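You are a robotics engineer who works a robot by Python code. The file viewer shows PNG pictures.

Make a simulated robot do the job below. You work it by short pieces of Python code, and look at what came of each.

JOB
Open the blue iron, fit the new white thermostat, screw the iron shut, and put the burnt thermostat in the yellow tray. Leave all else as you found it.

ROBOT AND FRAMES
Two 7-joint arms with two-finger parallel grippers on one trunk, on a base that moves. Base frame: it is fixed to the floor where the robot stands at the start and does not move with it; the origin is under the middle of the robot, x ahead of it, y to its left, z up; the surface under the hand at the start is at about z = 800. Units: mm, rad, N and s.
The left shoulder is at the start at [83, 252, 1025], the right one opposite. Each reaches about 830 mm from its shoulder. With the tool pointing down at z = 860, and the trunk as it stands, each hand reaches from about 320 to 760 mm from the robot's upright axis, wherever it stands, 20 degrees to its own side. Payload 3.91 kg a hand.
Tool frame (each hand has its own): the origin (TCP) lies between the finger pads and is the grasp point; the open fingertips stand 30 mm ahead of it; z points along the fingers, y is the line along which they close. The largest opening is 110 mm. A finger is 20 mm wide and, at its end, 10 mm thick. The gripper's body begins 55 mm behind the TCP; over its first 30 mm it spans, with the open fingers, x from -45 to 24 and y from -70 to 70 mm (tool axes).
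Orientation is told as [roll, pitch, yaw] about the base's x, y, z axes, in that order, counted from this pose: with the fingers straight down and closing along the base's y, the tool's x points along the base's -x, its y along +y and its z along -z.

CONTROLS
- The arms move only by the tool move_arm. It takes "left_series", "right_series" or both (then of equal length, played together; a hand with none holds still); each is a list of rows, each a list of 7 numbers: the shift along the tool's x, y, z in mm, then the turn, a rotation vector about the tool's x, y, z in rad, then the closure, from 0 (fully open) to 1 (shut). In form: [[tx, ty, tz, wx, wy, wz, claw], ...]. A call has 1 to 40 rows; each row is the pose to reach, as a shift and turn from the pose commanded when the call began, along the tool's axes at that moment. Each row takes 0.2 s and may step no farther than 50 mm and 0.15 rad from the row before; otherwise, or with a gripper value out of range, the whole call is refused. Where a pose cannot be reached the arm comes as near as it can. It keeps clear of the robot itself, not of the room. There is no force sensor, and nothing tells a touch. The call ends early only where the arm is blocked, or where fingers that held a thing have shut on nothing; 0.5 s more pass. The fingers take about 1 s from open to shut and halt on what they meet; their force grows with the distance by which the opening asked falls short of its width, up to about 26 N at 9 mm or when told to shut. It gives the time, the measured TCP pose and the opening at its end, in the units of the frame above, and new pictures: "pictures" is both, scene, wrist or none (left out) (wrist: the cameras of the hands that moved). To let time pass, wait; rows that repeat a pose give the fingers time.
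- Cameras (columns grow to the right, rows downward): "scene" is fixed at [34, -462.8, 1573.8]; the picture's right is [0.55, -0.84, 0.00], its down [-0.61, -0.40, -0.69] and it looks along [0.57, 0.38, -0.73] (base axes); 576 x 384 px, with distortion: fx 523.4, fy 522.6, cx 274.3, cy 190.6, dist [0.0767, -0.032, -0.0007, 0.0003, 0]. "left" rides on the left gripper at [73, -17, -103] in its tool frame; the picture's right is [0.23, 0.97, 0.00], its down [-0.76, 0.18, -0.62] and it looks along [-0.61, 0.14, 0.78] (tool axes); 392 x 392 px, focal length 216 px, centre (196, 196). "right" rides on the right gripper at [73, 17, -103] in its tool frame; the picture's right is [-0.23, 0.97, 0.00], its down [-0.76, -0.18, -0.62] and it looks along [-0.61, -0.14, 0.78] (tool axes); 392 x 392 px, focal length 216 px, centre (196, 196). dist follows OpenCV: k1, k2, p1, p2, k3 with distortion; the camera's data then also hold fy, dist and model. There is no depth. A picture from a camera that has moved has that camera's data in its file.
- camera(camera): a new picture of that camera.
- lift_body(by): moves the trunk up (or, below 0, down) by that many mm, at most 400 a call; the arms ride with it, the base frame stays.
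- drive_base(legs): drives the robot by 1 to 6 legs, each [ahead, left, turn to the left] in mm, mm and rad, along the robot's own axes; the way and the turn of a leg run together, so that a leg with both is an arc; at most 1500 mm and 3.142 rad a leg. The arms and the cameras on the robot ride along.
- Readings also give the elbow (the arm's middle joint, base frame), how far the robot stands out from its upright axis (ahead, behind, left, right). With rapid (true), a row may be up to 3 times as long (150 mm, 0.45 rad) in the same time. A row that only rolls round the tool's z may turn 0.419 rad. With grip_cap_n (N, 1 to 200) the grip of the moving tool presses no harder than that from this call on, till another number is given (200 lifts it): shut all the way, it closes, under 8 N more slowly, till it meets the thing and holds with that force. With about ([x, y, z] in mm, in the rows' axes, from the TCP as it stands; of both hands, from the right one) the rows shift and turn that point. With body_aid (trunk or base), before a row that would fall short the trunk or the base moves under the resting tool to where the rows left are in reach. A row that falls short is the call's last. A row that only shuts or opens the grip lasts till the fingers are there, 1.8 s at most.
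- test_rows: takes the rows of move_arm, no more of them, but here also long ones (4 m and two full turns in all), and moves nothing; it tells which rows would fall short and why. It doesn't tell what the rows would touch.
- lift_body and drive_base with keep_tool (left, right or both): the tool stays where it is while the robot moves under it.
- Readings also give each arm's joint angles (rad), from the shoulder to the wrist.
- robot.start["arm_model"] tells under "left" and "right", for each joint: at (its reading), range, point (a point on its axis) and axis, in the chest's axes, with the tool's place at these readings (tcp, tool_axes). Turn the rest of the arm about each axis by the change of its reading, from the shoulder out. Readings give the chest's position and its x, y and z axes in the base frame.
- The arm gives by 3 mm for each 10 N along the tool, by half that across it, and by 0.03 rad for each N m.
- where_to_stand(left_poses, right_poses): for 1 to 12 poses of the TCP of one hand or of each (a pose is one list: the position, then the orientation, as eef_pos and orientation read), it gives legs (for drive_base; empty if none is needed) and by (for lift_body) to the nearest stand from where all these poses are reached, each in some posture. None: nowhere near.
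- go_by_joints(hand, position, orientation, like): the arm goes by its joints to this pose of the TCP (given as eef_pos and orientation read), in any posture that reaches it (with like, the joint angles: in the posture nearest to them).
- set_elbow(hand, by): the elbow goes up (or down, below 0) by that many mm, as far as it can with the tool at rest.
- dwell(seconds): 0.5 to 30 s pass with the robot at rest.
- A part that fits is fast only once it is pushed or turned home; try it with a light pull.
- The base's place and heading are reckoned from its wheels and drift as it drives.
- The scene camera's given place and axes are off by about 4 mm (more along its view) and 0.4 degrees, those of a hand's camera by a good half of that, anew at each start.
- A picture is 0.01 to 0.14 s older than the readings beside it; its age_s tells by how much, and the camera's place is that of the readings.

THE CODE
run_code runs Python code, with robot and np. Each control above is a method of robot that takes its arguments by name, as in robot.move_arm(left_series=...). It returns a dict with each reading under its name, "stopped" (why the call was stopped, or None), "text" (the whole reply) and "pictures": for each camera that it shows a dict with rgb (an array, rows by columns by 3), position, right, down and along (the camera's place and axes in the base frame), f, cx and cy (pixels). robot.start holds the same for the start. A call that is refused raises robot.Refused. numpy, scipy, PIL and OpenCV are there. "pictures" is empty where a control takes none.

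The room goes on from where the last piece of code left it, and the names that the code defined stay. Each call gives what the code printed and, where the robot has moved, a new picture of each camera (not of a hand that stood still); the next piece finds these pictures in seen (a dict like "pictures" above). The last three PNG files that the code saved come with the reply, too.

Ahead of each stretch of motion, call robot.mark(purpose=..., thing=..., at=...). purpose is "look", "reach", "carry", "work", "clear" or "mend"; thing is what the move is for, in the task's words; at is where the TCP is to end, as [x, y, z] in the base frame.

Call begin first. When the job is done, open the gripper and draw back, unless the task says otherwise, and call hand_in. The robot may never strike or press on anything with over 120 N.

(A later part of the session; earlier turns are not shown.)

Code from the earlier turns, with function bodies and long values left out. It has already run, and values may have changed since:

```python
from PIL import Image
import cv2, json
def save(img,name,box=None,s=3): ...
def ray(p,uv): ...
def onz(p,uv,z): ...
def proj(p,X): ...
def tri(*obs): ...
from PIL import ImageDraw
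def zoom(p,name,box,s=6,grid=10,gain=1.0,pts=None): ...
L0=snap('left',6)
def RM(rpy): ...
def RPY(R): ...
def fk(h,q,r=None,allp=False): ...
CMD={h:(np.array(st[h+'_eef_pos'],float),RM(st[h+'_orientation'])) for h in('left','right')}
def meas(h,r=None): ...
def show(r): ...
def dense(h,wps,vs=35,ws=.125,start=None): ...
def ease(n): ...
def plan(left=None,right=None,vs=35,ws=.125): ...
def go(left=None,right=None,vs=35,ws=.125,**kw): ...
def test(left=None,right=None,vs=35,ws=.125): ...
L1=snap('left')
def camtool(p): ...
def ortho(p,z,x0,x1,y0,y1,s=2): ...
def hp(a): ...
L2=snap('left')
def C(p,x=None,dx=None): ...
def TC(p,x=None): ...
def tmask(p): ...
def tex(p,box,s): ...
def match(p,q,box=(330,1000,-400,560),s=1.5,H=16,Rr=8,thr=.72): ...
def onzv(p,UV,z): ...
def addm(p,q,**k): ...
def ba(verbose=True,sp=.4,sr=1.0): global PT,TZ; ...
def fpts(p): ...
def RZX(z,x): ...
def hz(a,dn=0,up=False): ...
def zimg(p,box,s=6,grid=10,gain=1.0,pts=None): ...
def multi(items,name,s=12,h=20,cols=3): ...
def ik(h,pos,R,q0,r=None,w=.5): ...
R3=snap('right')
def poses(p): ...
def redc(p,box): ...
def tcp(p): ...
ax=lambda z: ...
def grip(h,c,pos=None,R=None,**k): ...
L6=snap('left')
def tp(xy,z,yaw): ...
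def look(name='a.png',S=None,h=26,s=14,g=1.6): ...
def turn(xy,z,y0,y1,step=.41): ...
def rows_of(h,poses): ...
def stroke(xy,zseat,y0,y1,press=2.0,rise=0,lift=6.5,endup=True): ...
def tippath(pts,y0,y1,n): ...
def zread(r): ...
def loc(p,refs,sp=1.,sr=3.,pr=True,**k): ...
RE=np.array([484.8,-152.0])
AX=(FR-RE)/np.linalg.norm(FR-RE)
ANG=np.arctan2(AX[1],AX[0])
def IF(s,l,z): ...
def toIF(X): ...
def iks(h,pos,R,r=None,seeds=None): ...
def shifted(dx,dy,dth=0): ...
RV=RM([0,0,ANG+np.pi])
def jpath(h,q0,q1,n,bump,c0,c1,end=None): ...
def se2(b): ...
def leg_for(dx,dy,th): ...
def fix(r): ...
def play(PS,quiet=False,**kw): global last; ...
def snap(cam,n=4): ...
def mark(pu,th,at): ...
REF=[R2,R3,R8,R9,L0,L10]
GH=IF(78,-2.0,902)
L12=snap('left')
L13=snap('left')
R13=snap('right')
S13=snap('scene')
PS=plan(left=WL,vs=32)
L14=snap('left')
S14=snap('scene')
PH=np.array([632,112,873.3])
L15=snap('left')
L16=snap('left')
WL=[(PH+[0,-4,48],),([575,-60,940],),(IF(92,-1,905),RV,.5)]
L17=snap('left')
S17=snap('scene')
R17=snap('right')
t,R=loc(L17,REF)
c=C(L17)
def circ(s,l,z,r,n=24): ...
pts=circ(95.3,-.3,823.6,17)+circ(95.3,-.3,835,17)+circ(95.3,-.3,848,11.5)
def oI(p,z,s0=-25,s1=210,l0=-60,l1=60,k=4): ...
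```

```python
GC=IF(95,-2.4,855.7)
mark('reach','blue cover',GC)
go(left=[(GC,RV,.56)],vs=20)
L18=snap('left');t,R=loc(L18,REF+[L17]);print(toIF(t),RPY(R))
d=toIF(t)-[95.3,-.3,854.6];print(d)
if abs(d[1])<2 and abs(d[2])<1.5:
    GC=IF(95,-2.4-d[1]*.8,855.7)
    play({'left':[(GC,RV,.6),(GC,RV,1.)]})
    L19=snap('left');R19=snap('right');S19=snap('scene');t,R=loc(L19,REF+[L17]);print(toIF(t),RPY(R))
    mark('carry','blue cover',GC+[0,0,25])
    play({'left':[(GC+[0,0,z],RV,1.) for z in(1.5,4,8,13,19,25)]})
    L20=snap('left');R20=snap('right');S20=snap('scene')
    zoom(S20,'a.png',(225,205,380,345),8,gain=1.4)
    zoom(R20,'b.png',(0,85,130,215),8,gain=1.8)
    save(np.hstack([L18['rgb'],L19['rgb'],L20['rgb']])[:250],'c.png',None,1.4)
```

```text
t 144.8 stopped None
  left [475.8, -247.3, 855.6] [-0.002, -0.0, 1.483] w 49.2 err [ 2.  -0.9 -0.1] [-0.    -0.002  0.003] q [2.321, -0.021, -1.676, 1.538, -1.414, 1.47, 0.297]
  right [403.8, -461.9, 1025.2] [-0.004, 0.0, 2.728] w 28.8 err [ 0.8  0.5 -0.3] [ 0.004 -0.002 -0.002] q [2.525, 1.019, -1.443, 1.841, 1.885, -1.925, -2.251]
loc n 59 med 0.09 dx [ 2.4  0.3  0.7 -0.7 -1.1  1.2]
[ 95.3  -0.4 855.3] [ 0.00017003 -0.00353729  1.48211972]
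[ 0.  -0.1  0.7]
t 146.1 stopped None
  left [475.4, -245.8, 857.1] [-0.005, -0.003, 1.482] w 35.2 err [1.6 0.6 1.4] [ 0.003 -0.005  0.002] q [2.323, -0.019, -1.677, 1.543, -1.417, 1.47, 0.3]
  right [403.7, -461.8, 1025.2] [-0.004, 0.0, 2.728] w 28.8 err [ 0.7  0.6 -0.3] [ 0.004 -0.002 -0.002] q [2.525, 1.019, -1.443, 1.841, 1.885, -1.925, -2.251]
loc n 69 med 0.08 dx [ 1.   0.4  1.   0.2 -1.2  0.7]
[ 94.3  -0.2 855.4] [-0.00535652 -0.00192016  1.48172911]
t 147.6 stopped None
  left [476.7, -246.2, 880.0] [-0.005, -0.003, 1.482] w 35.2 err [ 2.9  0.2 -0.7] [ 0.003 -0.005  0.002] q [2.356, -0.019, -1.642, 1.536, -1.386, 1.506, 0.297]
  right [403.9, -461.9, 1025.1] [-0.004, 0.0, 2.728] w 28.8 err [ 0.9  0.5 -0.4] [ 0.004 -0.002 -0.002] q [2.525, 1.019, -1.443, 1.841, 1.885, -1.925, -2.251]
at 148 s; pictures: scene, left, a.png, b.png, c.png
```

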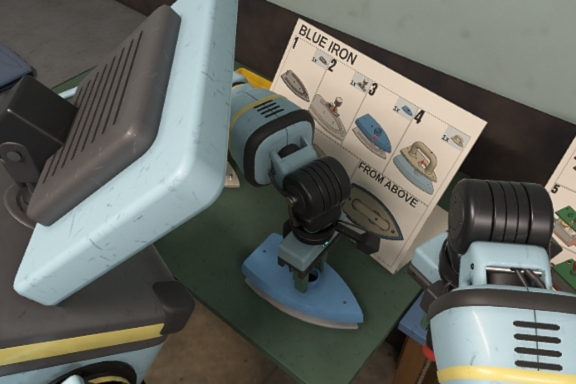

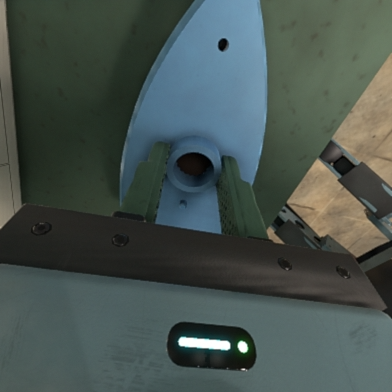

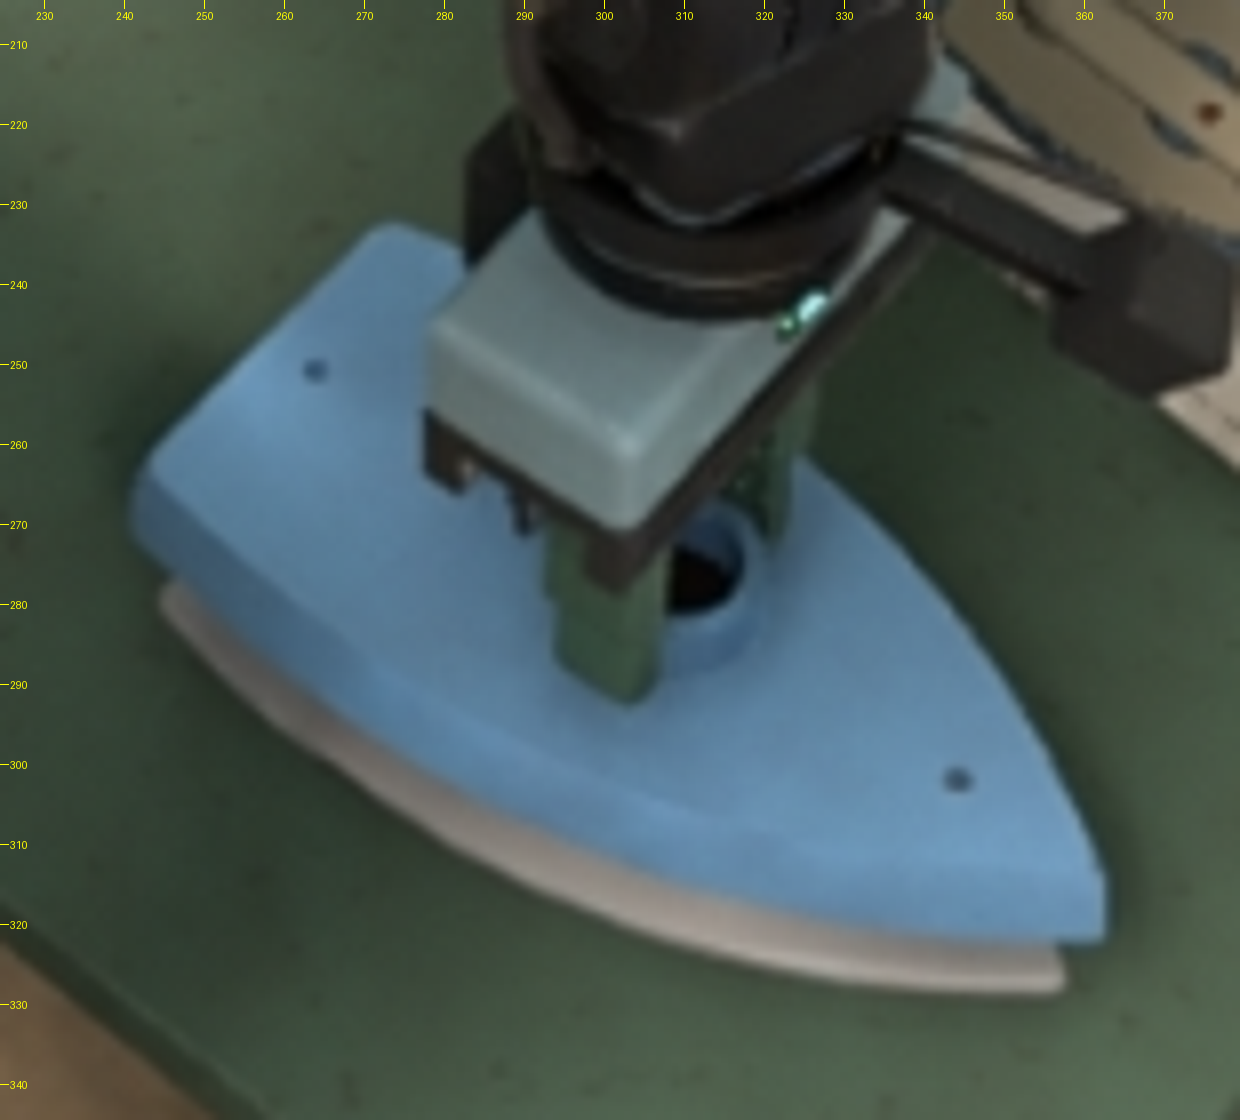

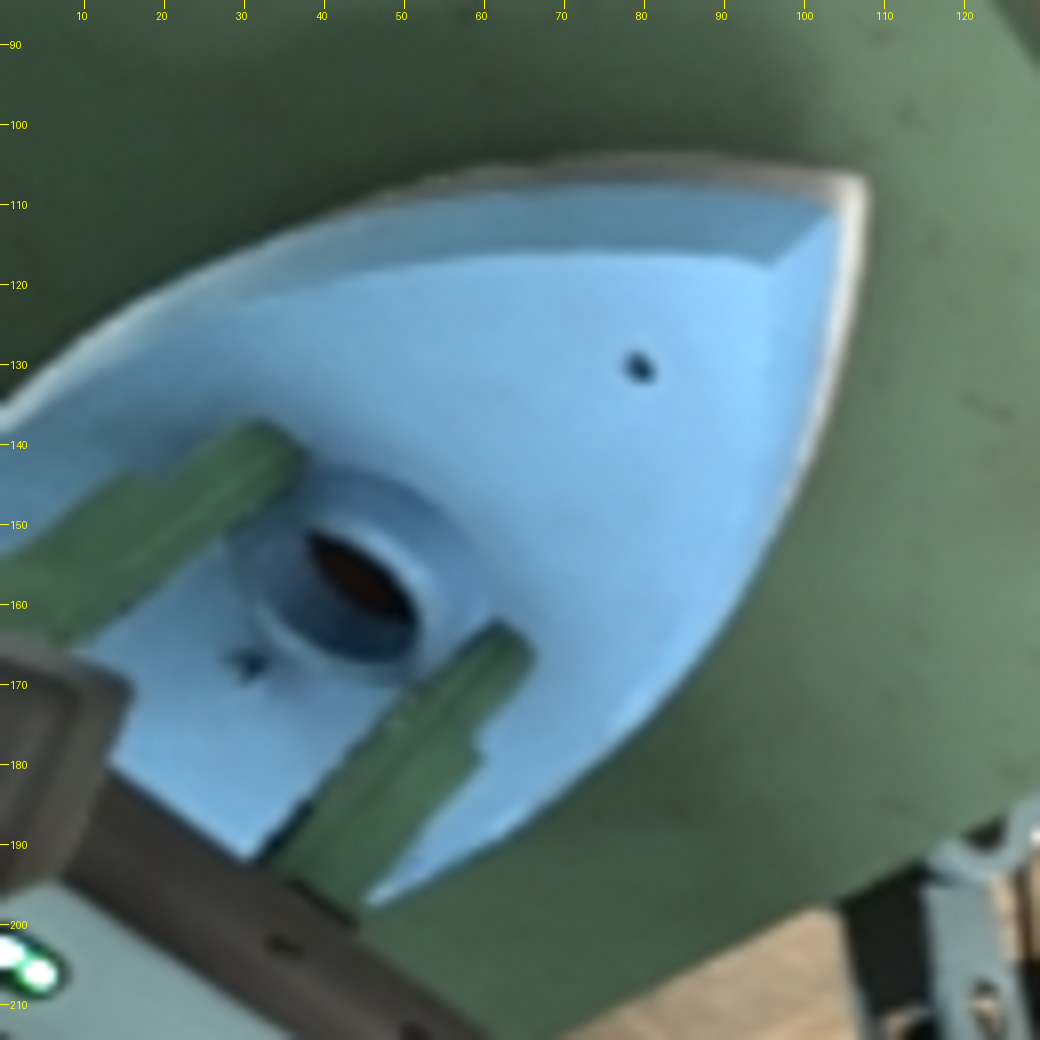

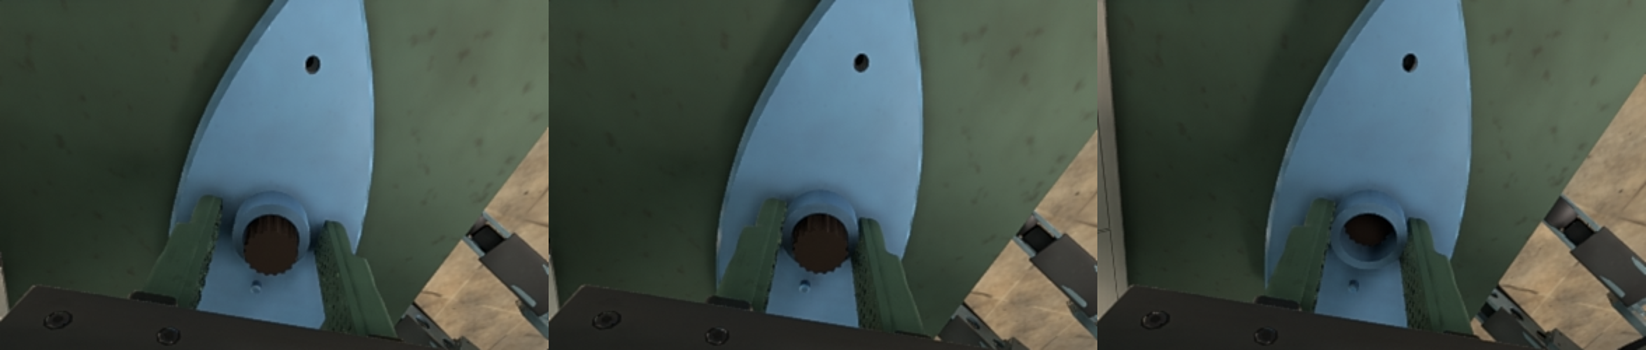

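```python
def ons(p,uv,s):
    o,v=ray(C(p),uv);k=(s-(o[:2]-RE)@AX)/(v[:2]@AX);return toIF(o+k*v)
print(ons(L6,(129,75),-15.5),ons(L6,(233,104),-15.5),ons(L6,(181,88),-16))
loc(L20,REF+[L17]);print(toIF(tcp(L20)[0]),RPY(tcp(L20)[1]))
PC=np.array([510,-5,852.])
WL=[(GC+[0,0,56],),(GC+[5,45,70],),(PC+[-3,-45,62],),(PC+[0,0,25],),(PC+[0,0,8],)]
PS=plan(left=WL,vs=30);PS['left']+=[(PC+[0,0,z],RV,1.) for z in(4,1.5,0)]
print(robot.test_rows(left_series=rows_of('left',PS['left']))['text'])
```

```text
[-15.5 -46.6 806. ] [-15.5  44.8 804.3] [-16.   -3.7 804.2]
loc n 84 med 0.1 dx [ 1.3 -0.8  0.4  0.8 -1.1 -0.8]
[ 95.1  -1.1 879.6] [-0.0061372  -0.00052529  1.48176178]
every row is in reach
at 148 s; pictures: scene
```

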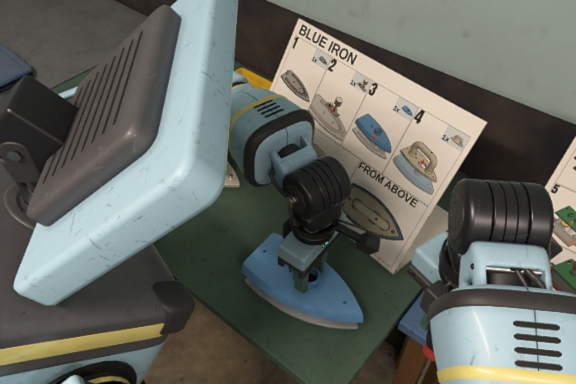

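```python
PC=np.array([510,-5,848.7])
WL=[(GC+[0,0,56],),(GC+[5,45,70],),(PC+[-3,-45,65],),(PC+[0,0,25],),(PC+[0,0,8],)]
PS=plan(left=WL,vs=30);PS['left']+=[(PC+[0,0,z],RV,1.) for z in(4,1.5,0)]
mark('carry','blue cover',PC)
play(PS)
L21=snap('left');S21=snap('scene',8);R21=snap('right',8);t,R=loc(L21,[L0,L1,L2,R3]);print(t,RPY(R));loc(R21,REF)
def darkc(p,uv,h=8):
    u,v=int(round(uv[0])),int(round(uv[1]));a=np.asarray(p['rgb'])[v-h:v+h+1,u-h:u+h+1].sum(2);bg=np.median(np.r_[a[0],a[-1],a[:,0],a[:,-1]])
    w=np.clip((bg*.85-a)/(bg*.35),0,1);Y,X=np.mgrid[v-h:v+h+1,u-h:u+h+1];return np.array([(w*X).sum(),(w*Y).sum()])/w.sum()
print([darkc(p,(223,45),11).round(2) for p in(L18,L19,L20,L21)])
zoom(S21,'a.png',(230,225,375,345),9,gain=1.4)
zoom(R21,'b.png',(0,85,130,215),8,gain=1.8)
```

```text
t 150.8 stopped None
  left [511.7, -4.8, 849.6] [-0.002, -0.004, 1.481] w 35.2 err [1.7 0.2 0.9] [ 0.004 -0.002  0.001] q [2.321, 0.728, -1.684, 2.286, -1.492, 1.492, 0.302]
  right [403.8, -461.9, 1025.2] [-0.004, 0.0, 2.728] w 28.8 err [ 0.8  0.5 -0.3] [ 0.004 -0.002 -0.002] q [2.525, 1.019, -1.443, 1.841, 1.885, -1.925, -2.251]
loc n 18 med 0.14 dx [ 1.3 -0.2  1.9  0.9 -0.9 -0.1]
[511.78837032  -5.01373583 849.25667492] [-0.00189354 -0.00551919  1.48145231]
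loc n 72 med 0.07 dx [-0.2  0.4  1.  -0.3  0.6 -0.5]
[array([222.95,  45.74]), array([222.91,  44.44]), array([222.62,  44.24]), array([222.95,  44.47])]
at 151 s; pictures: scene, left, a.png, b.png
```

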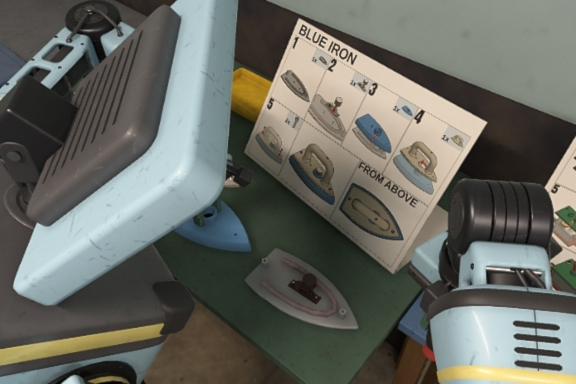

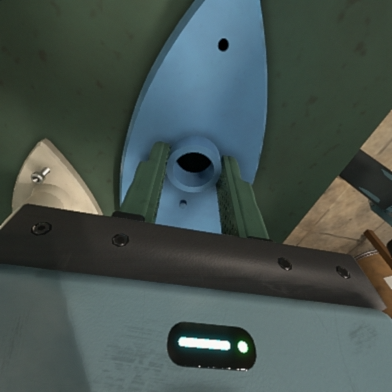

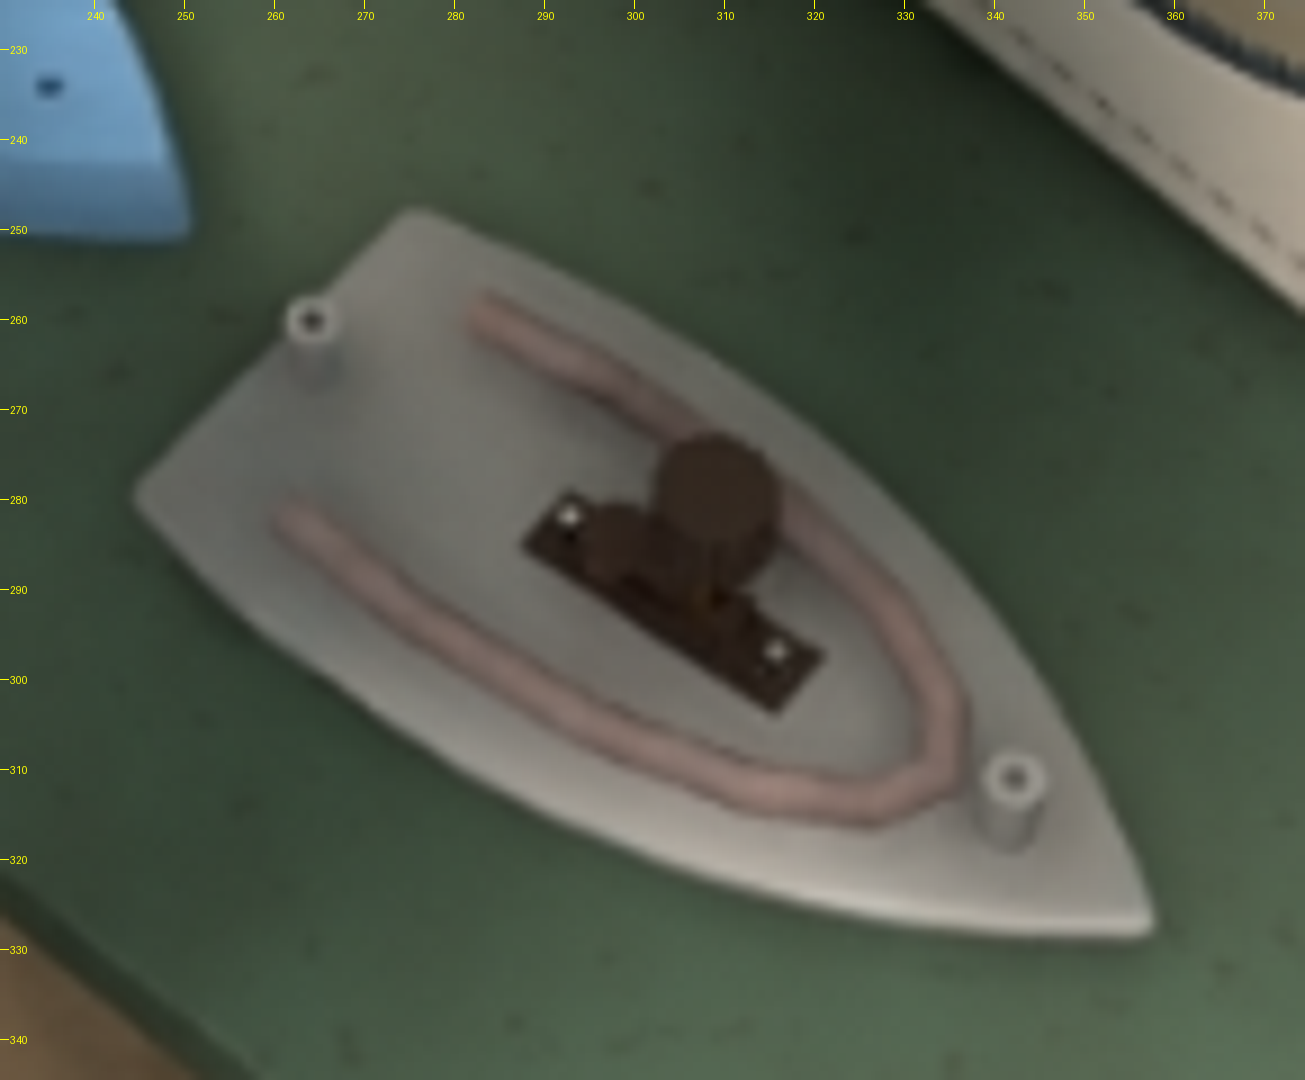

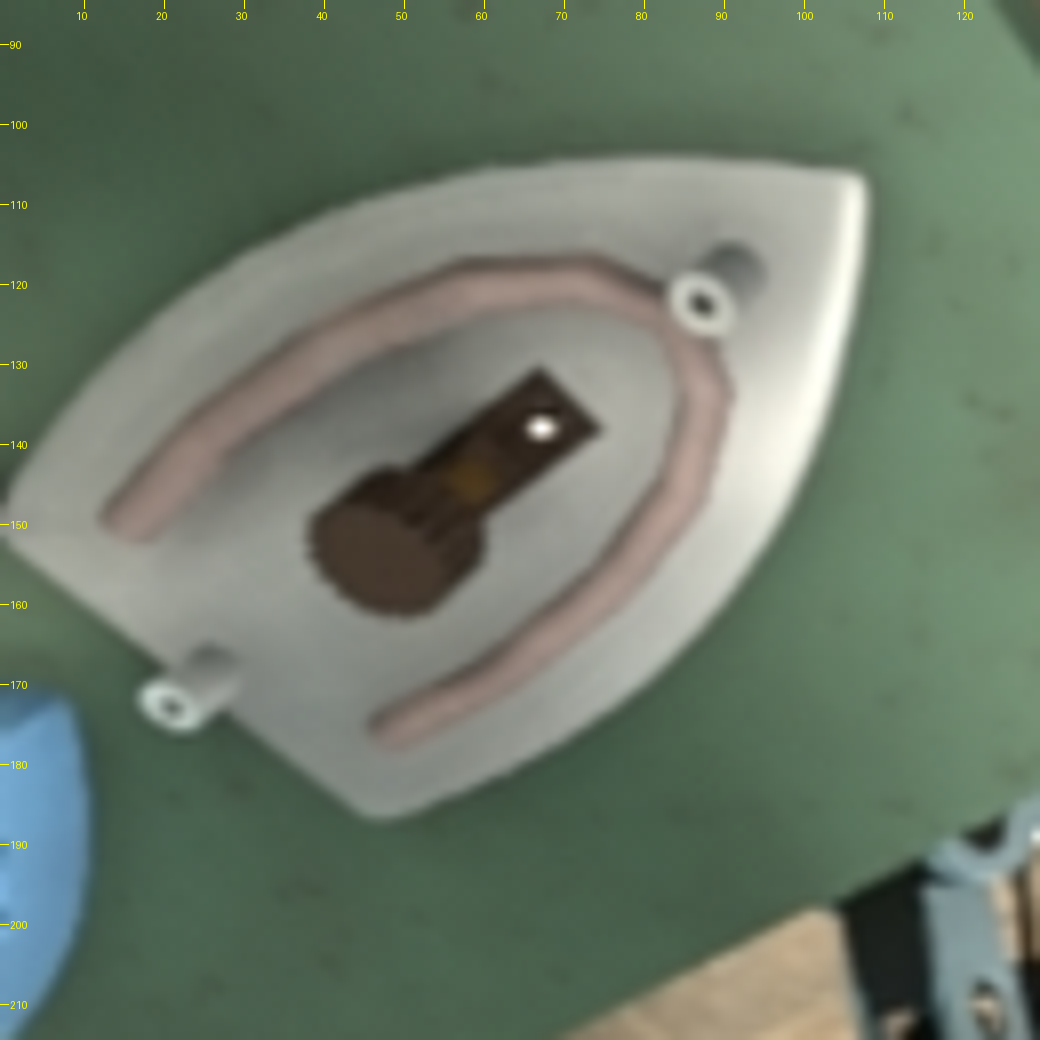

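```python
mark('clear','blue cover',PC+[0,0,30])
play({'left':[(PC,RV,.55)]},quiet=True)
L22=snap('left');t,R=loc(L22,[L0,L1,L2,R3,L21]);print(t,RPY(R),darkc(L22,(223,45),11))
RT=RM([0,-.4,ANG+np.pi/2]);KZ=18
GK=IF(95.3,-2.3,839.5)-RT[:,2]*KZ
WL=[(PC+[0,-2,28],),([485,-110,905],RM([0,-.15,.75]),.58),(GK+[-3,2,36],RT,.6)]
test(left=WL+[(GK,)])
mark('reach','burnt thermostat',GK)
go(left=WL)
L23=snap('left',8);t,R=loc(L23,REF+[L17]);print(toIF(t+R[:,2]*KZ),RPY(R),RPY(RT),toIF(CMD['left'][0]+RT[:,2]*KZ))
zoom(L23,'a.png',(110,60,290,200),8,gain=1.6)
```

```text
loc n 36 med 0.12 dx [ 1.1 -0.4  1.8  0.1 -0.5  0. ]
[511.83303276  -5.02064814 849.1104689 ] [ 0.00021475 -0.00582296  1.48132871] [227.35529731  44.09235628]
17 every row is in reach
t 155.5 stopped None
  left [467.9, -244.5, 891.9] [0.009, -0.405, -0.093] w 44.1 err [ 4.1 -0.4 -0.2] [ 0.008 -0.006  0.002] q [2.433, -0.103, -1.674, 1.7, -1.672, 1.625, -1.031]
  right [403.9, -461.9, 1025.1] [-0.004, 0.0, 2.728] w 28.8 err [ 0.9  0.5 -0.4] [ 0.004 -0.002 -0.002] q [2.524, 1.019, -1.442, 1.84, 1.885, -1.927, -2.25]
loc n 60 med 0.08 dx [ 1.  -1.6 -0.7  2.  -1.   0.9]
[ 93.2  -3.8 874. ] [ 0.00589902 -0.40433439 -0.09169559] [-0.         -0.4        -0.09126907] [ 93.6  -5.5 875.5]
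at 155 s; pictures: scene, left, a.png
```

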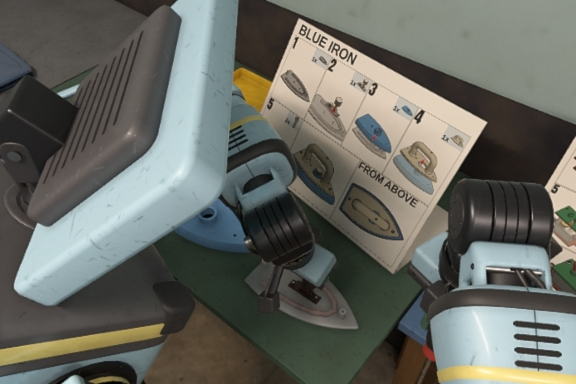

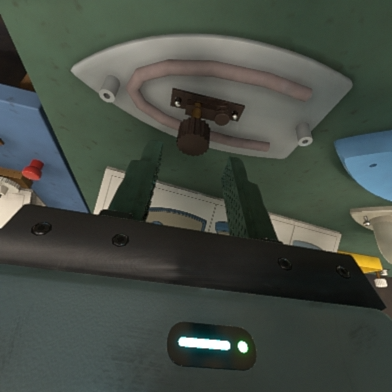

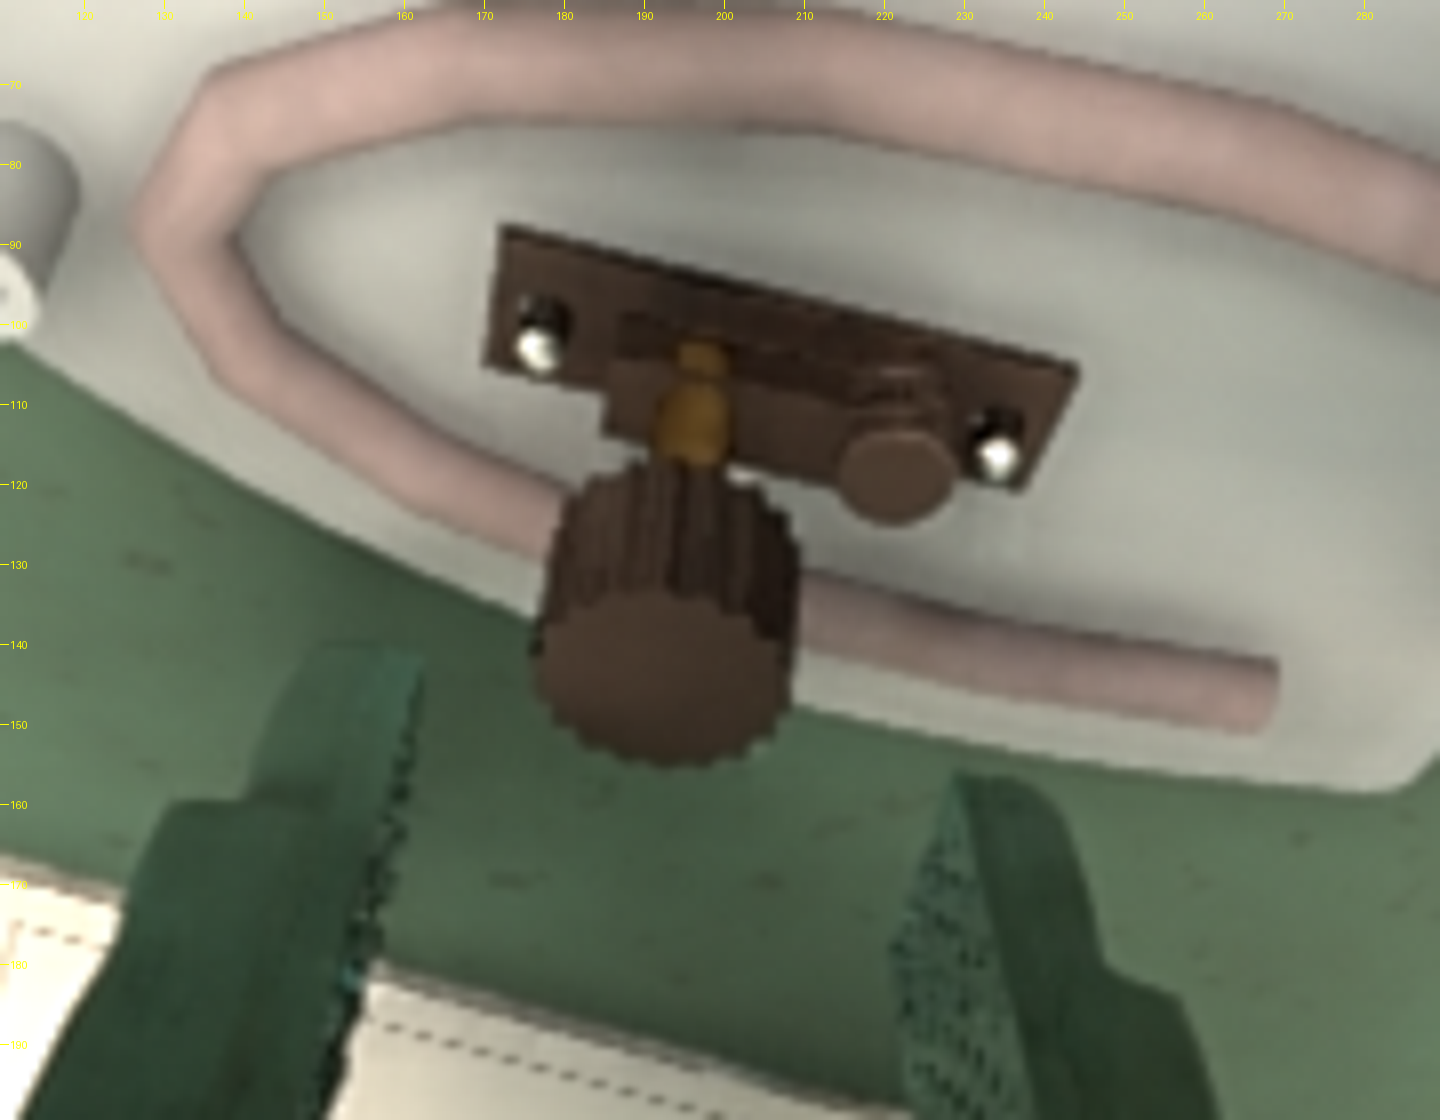

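```python
c=C(L23);cs=C(S21);cr=C(R21)
F={'pinF':[(c,(176.8,103)),(cs,(315.8,296.8)),(cr,(67.1,137.8))],'pinR':[(c,(234.2,116.3)),(cs,(292.8,281.7))],
'c1':[(c,(172.2,88.6)),(cs,(315.6,303.5)),(cr,(75,138.2))],'c2':[(c,(169.6,105.2)),(cs,(321.2,297.3)),(cr,(66.8,130.5))],'c3':[(c,(244.4,106)),(cs,(287.4,284.8))],'c4':[(c,(237.3,121)),(cs,(292.8,278.8))],
'stack':[(c,(221.3,118.7)),(cs,(298.3,283.7))],'knob':[(c,(192.3,143.9)),(cs,(308.9,278.8)),(cr,(47,154.4))],'bossF':[(cs,(342.2,311)),(cr,(87.2,122.3))],'bossR':[(cs,(264.2,260.1)),(cr,(20.8,172.7))]}
G={}
for k,v in F.items(): X,e=tri(*v);G[k]=X;print(k,toIF(X),e)
GK=IF(95.6,-2.0,840.8)-RT[:,2]*KZ
go(left=[(GK,RT,.66)],vs=20)
L24=snap('left',8);t,R=loc(L24,REF+[L17,L23]);print(toIF(t+R[:,2]*KZ),RPY(R))
zoom(L24,'a.png',(110,80,290,220),8,gain=1.6)
multi([(L23,(108,95),1.1),(L23,(305,140),1.1),(L23,(366,220),1.1),(L22,(40,175),1.1)],'b.png',12,16,4)
```

```text
pinF [111.8  -0.6 810.1] [0.05, 0.12, 0.16]
pinR [ 63.4  -0.3 809.7] [0.16, 0.16]
c1 [117.1  -7.9 804. ] [0.2, 0.22, 0.2]
c2 [117.6   7.2 805. ] [0.23, 0.17, 0.08]
c3 [ 57.8  -8.3 804.7] [0.03, 0.03]
c4 [ 58.2   6.7 806. ] [0.11, 0.11]
stack [ 75.1  -1.  816.4] [0.45, 0.45]
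knob [ 95.4  -0.3 848.2] [0.17, 0.24, 0.13]
bossF [163.   -0.1 818.3] [0.15, 0.15]
bossR [ -0.1  -0.  818.8] [0.27, 0.27]
t 156.5 stopped None
  left [468.4, -247.6, 856.1] [0.009, -0.405, -0.093] w 38.7 err [ 1.3 -1.2 -1.3] [ 0.008 -0.006  0.002] q [2.379, -0.115, -1.73, 1.693, -1.728, 1.583, -1.012]
  right [403.9, -462.0, 1025.1] [-0.004, 0.0, 2.728] w 28.8 err [ 0.9  0.4 -0.4] [ 0.004 -0.002 -0.002] q [2.524, 1.019, -1.442, 1.84, 1.885, -1.927, -2.25]
loc n 69 med 0.07 dx [ 0.4 -1.4 -0.1  2.8  2.   0.3]
[ 95.9  -1.  839.8] [ 0.00812224 -0.40318251 -0.0906024 ]
at 157 s; pictures: scene, left, a.png, b.png
```

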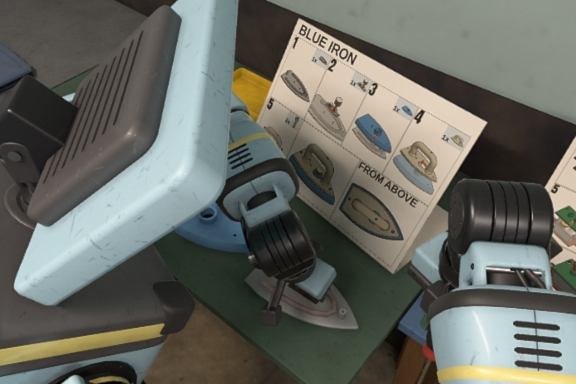

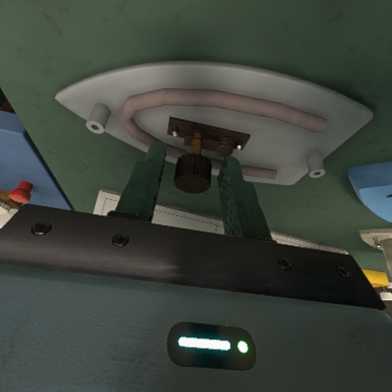

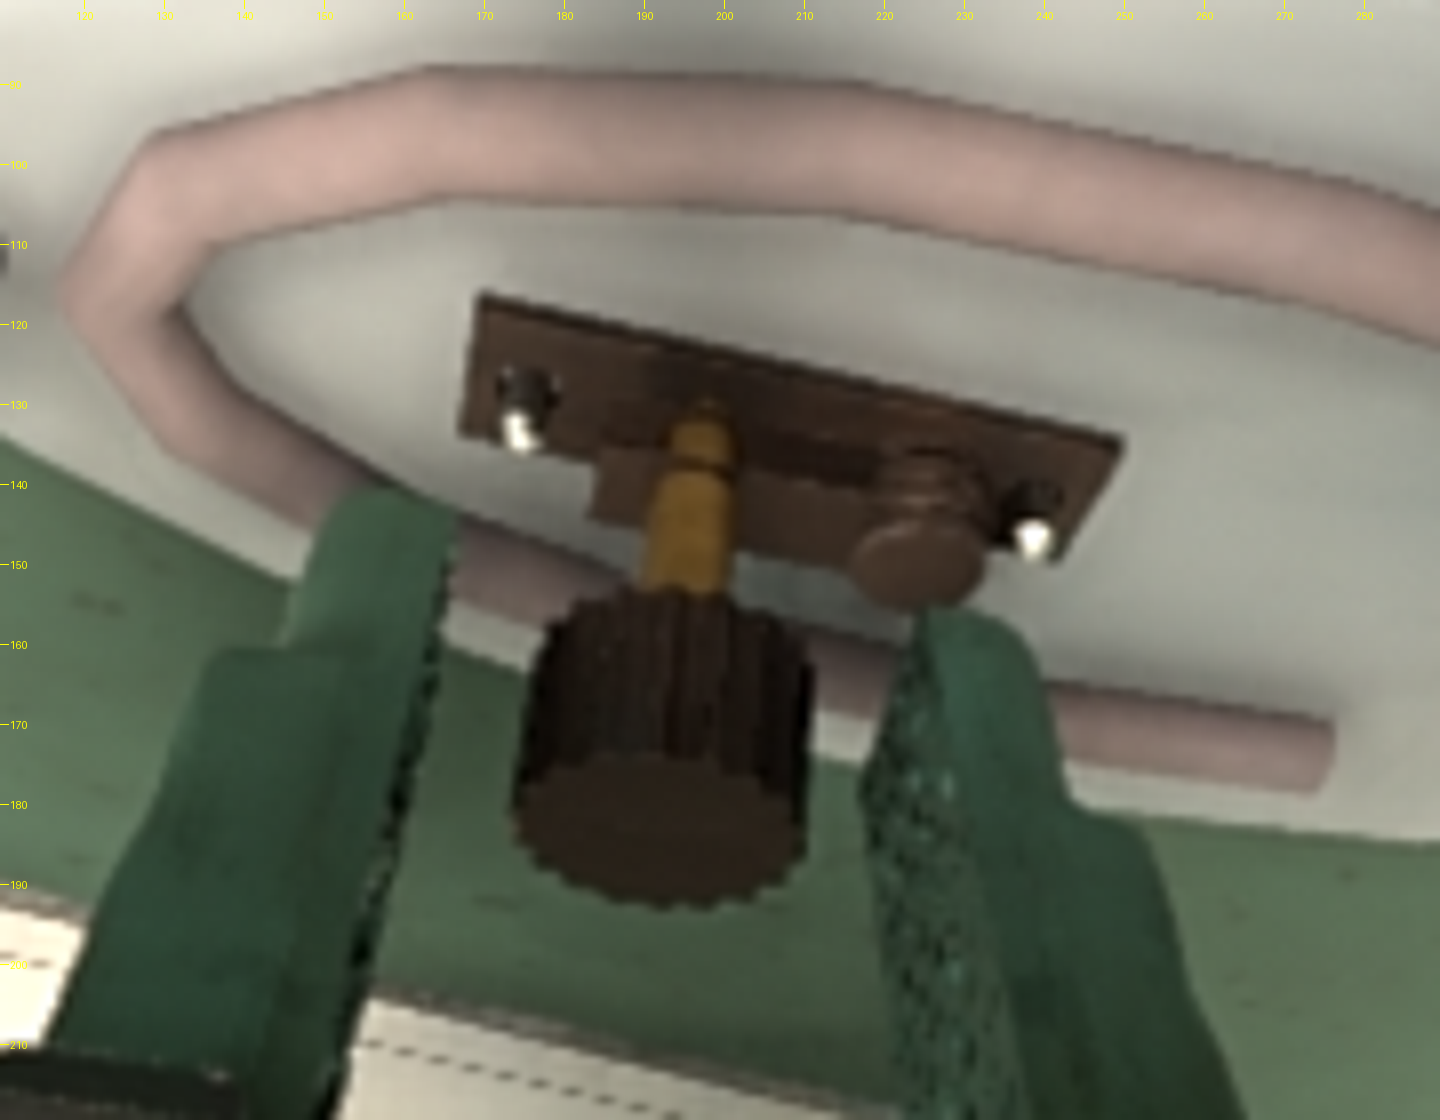

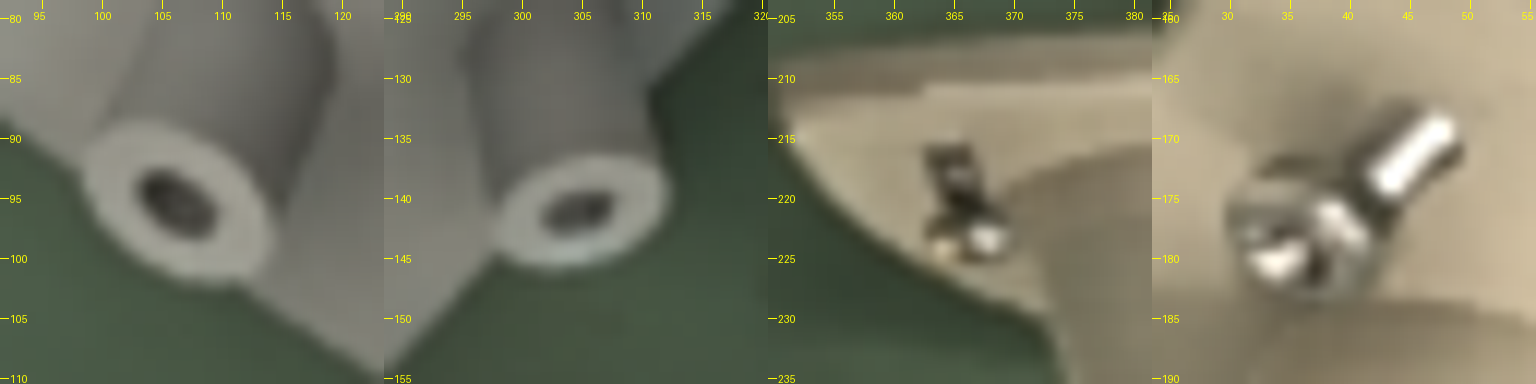

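```python
play({'left':[(GK,RT,1.)]})
L25=snap('left',8);R25=snap('right',8);t,R=loc(L25,REF+[L17,L23]);print(toIF(t+R[:,2]*KZ),RPY(R))
mark('work','burnt thermostat',GK+[0,0,12])
play({'left':[(GK+[0,0,z],RT,1.) for z in(1,3,5,8,12)]})
L26=snap('left',8);R26=snap('right',8);t,R=loc(L26,REF+[L17,L23]);print(toIF(t+R[:,2]*KZ),RPY(R))
multi([(L25,(205,145),1.6),(L26,(205,145),1.6)],'a.png',7,55)
multi([(R25,(60,145),1.6),(R26,(60,145),1.6)],'b.png',12,30)
```

```text
t 157.1 stopped None
  left [468.3, -247.7, 856.3] [0.003, -0.401, -0.089] w 21.7 err [ 1.2 -1.3 -1.1] [ 0.003 -0.001  0.003] q [2.379, -0.113, -1.728, 1.693, -1.728, 1.581, -1.014]
  right [403.8, -462.0, 1025.1] [-0.004, 0.0, 2.728] w 28.8 err [ 0.8  0.4 -0.4] [ 0.004 -0.002 -0.002] q [2.524, 1.019, -1.442, 1.84, 1.885, -1.927, -2.25]
loc n 83 med 0.07 dx [ 0.5 -1.8 -0.5  2.4  1.5  0.4]
[ 96.   -1.1 840. ] [ 0.00429327 -0.39889192 -0.08978183]
t 158.4 stopped None
  left [468.8, -245.9, 869.1] [0.003, -0.401, -0.089] w 21.7 err [ 1.7  0.5 -0.3] [ 0.003 -0.001  0.003] q [2.396, -0.106, -1.709, 1.696, -1.709, 1.595, -1.019]
  right [403.9, -461.9, 1025.1] [-0.004, 0.0, 2.728] w 28.8 err [ 0.9  0.5 -0.4] [ 0.004 -0.002 -0.002] q [2.524, 1.019, -1.442, 1.84, 1.885, -1.927, -2.25]
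loc n 87 med 0.07 dx [ 1.6 -1.4 -1.6  2.2  0.3 -0.6]
[ 95.   -1.6 851.6] [ 0.0029721  -0.39940485 -0.08886721]
at 158 s; pictures: scene, left, a.png, b.png
```

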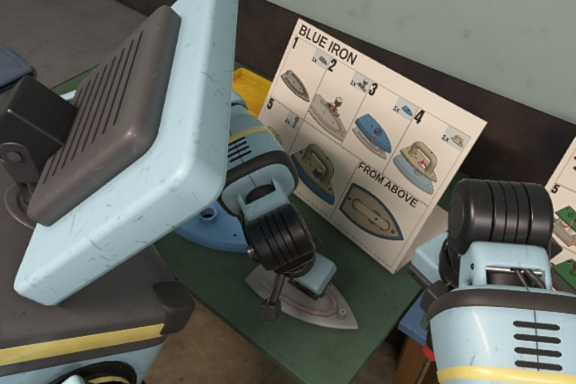

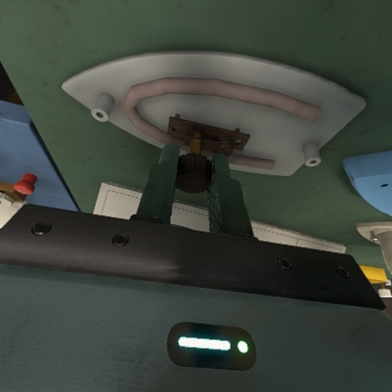

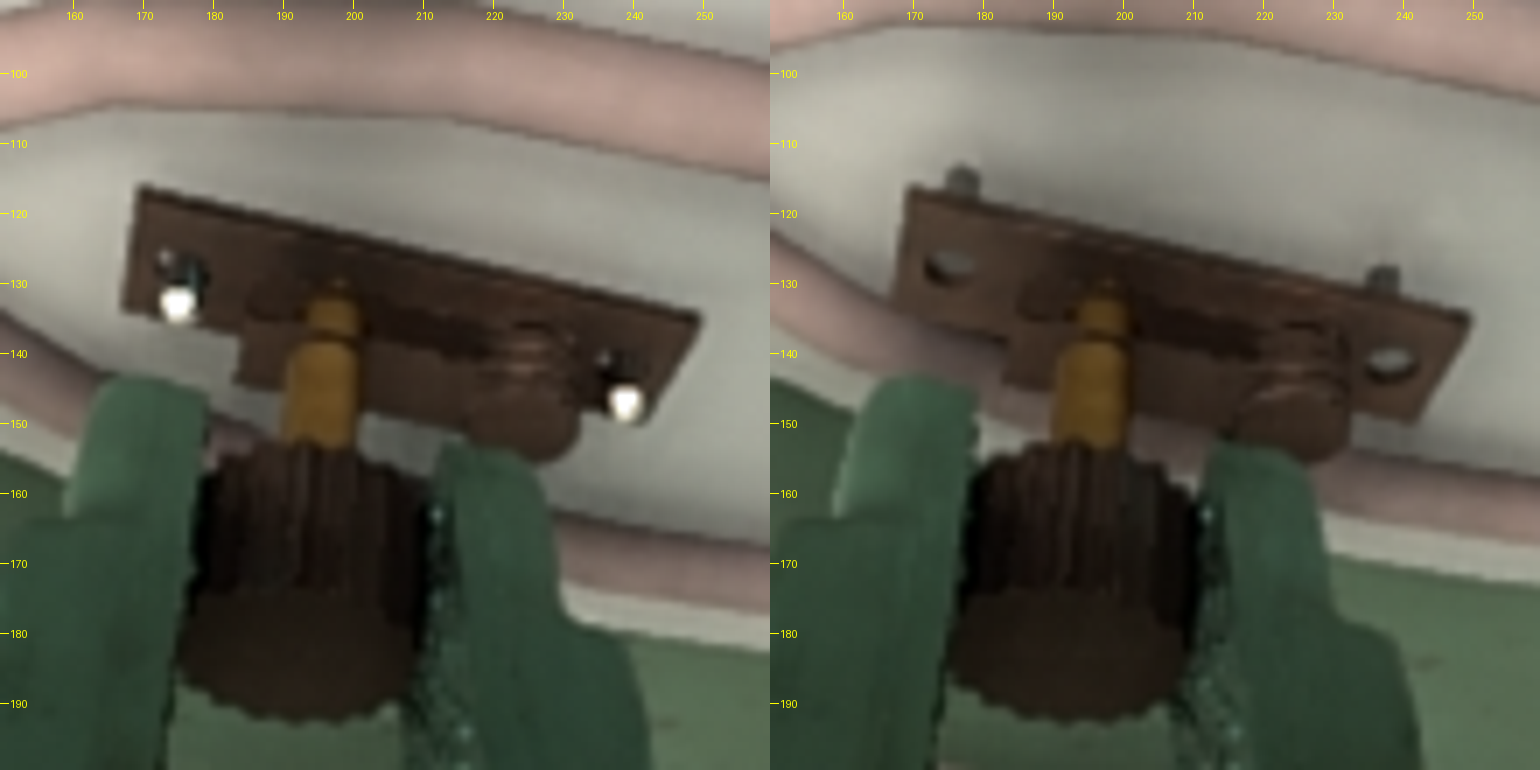

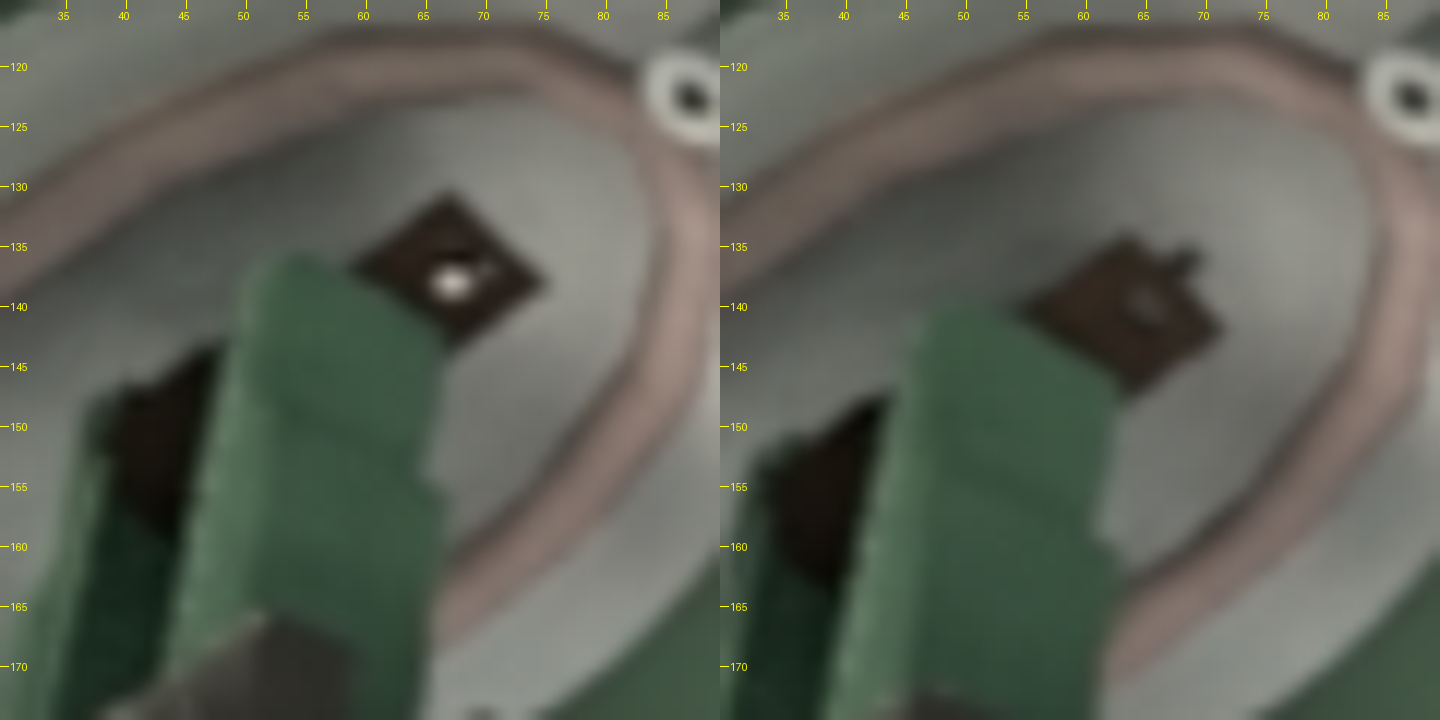

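```python
WL=[(GK+[2,8,55],),([515,-90,955],),([660,140,962],),([800,186,950],),([868,186,900],)]
test(left=WL+[([878,185,853],),([880,190,905],),([925,328,890],RM([0,-.4,-.05])),([930,328,850],)])
mark('carry','burnt thermostat',[878,185,853])
go(left=WL,vs=42)
L27=snap('left',6);S27=snap('scene')
zoom(L27,'a.png',(0,0,392,260),4,20,gain=1.2)
```

```text
30 every row is in reach
t 162.7 stopped None
  left [868.3, 187.6, 901.8] [0.003, -0.401, -0.089] w 21.7 err [0.3 1.6 1.8] [ 0.003 -0.001  0.003] q [2.325, 1.063, -1.642, 1.449, -1.772, 1.342, -2.412]
  right [403.8, -461.9, 1025.2] [-0.004, 0.0, 2.728] w 28.8 err [ 0.8  0.5 -0.3] [ 0.004 -0.002 -0.002] q [2.524, 1.019, -1.442, 1.841, 1.883, -1.925, -2.251]
at 163 s; pictures: scene, left, a.png
```

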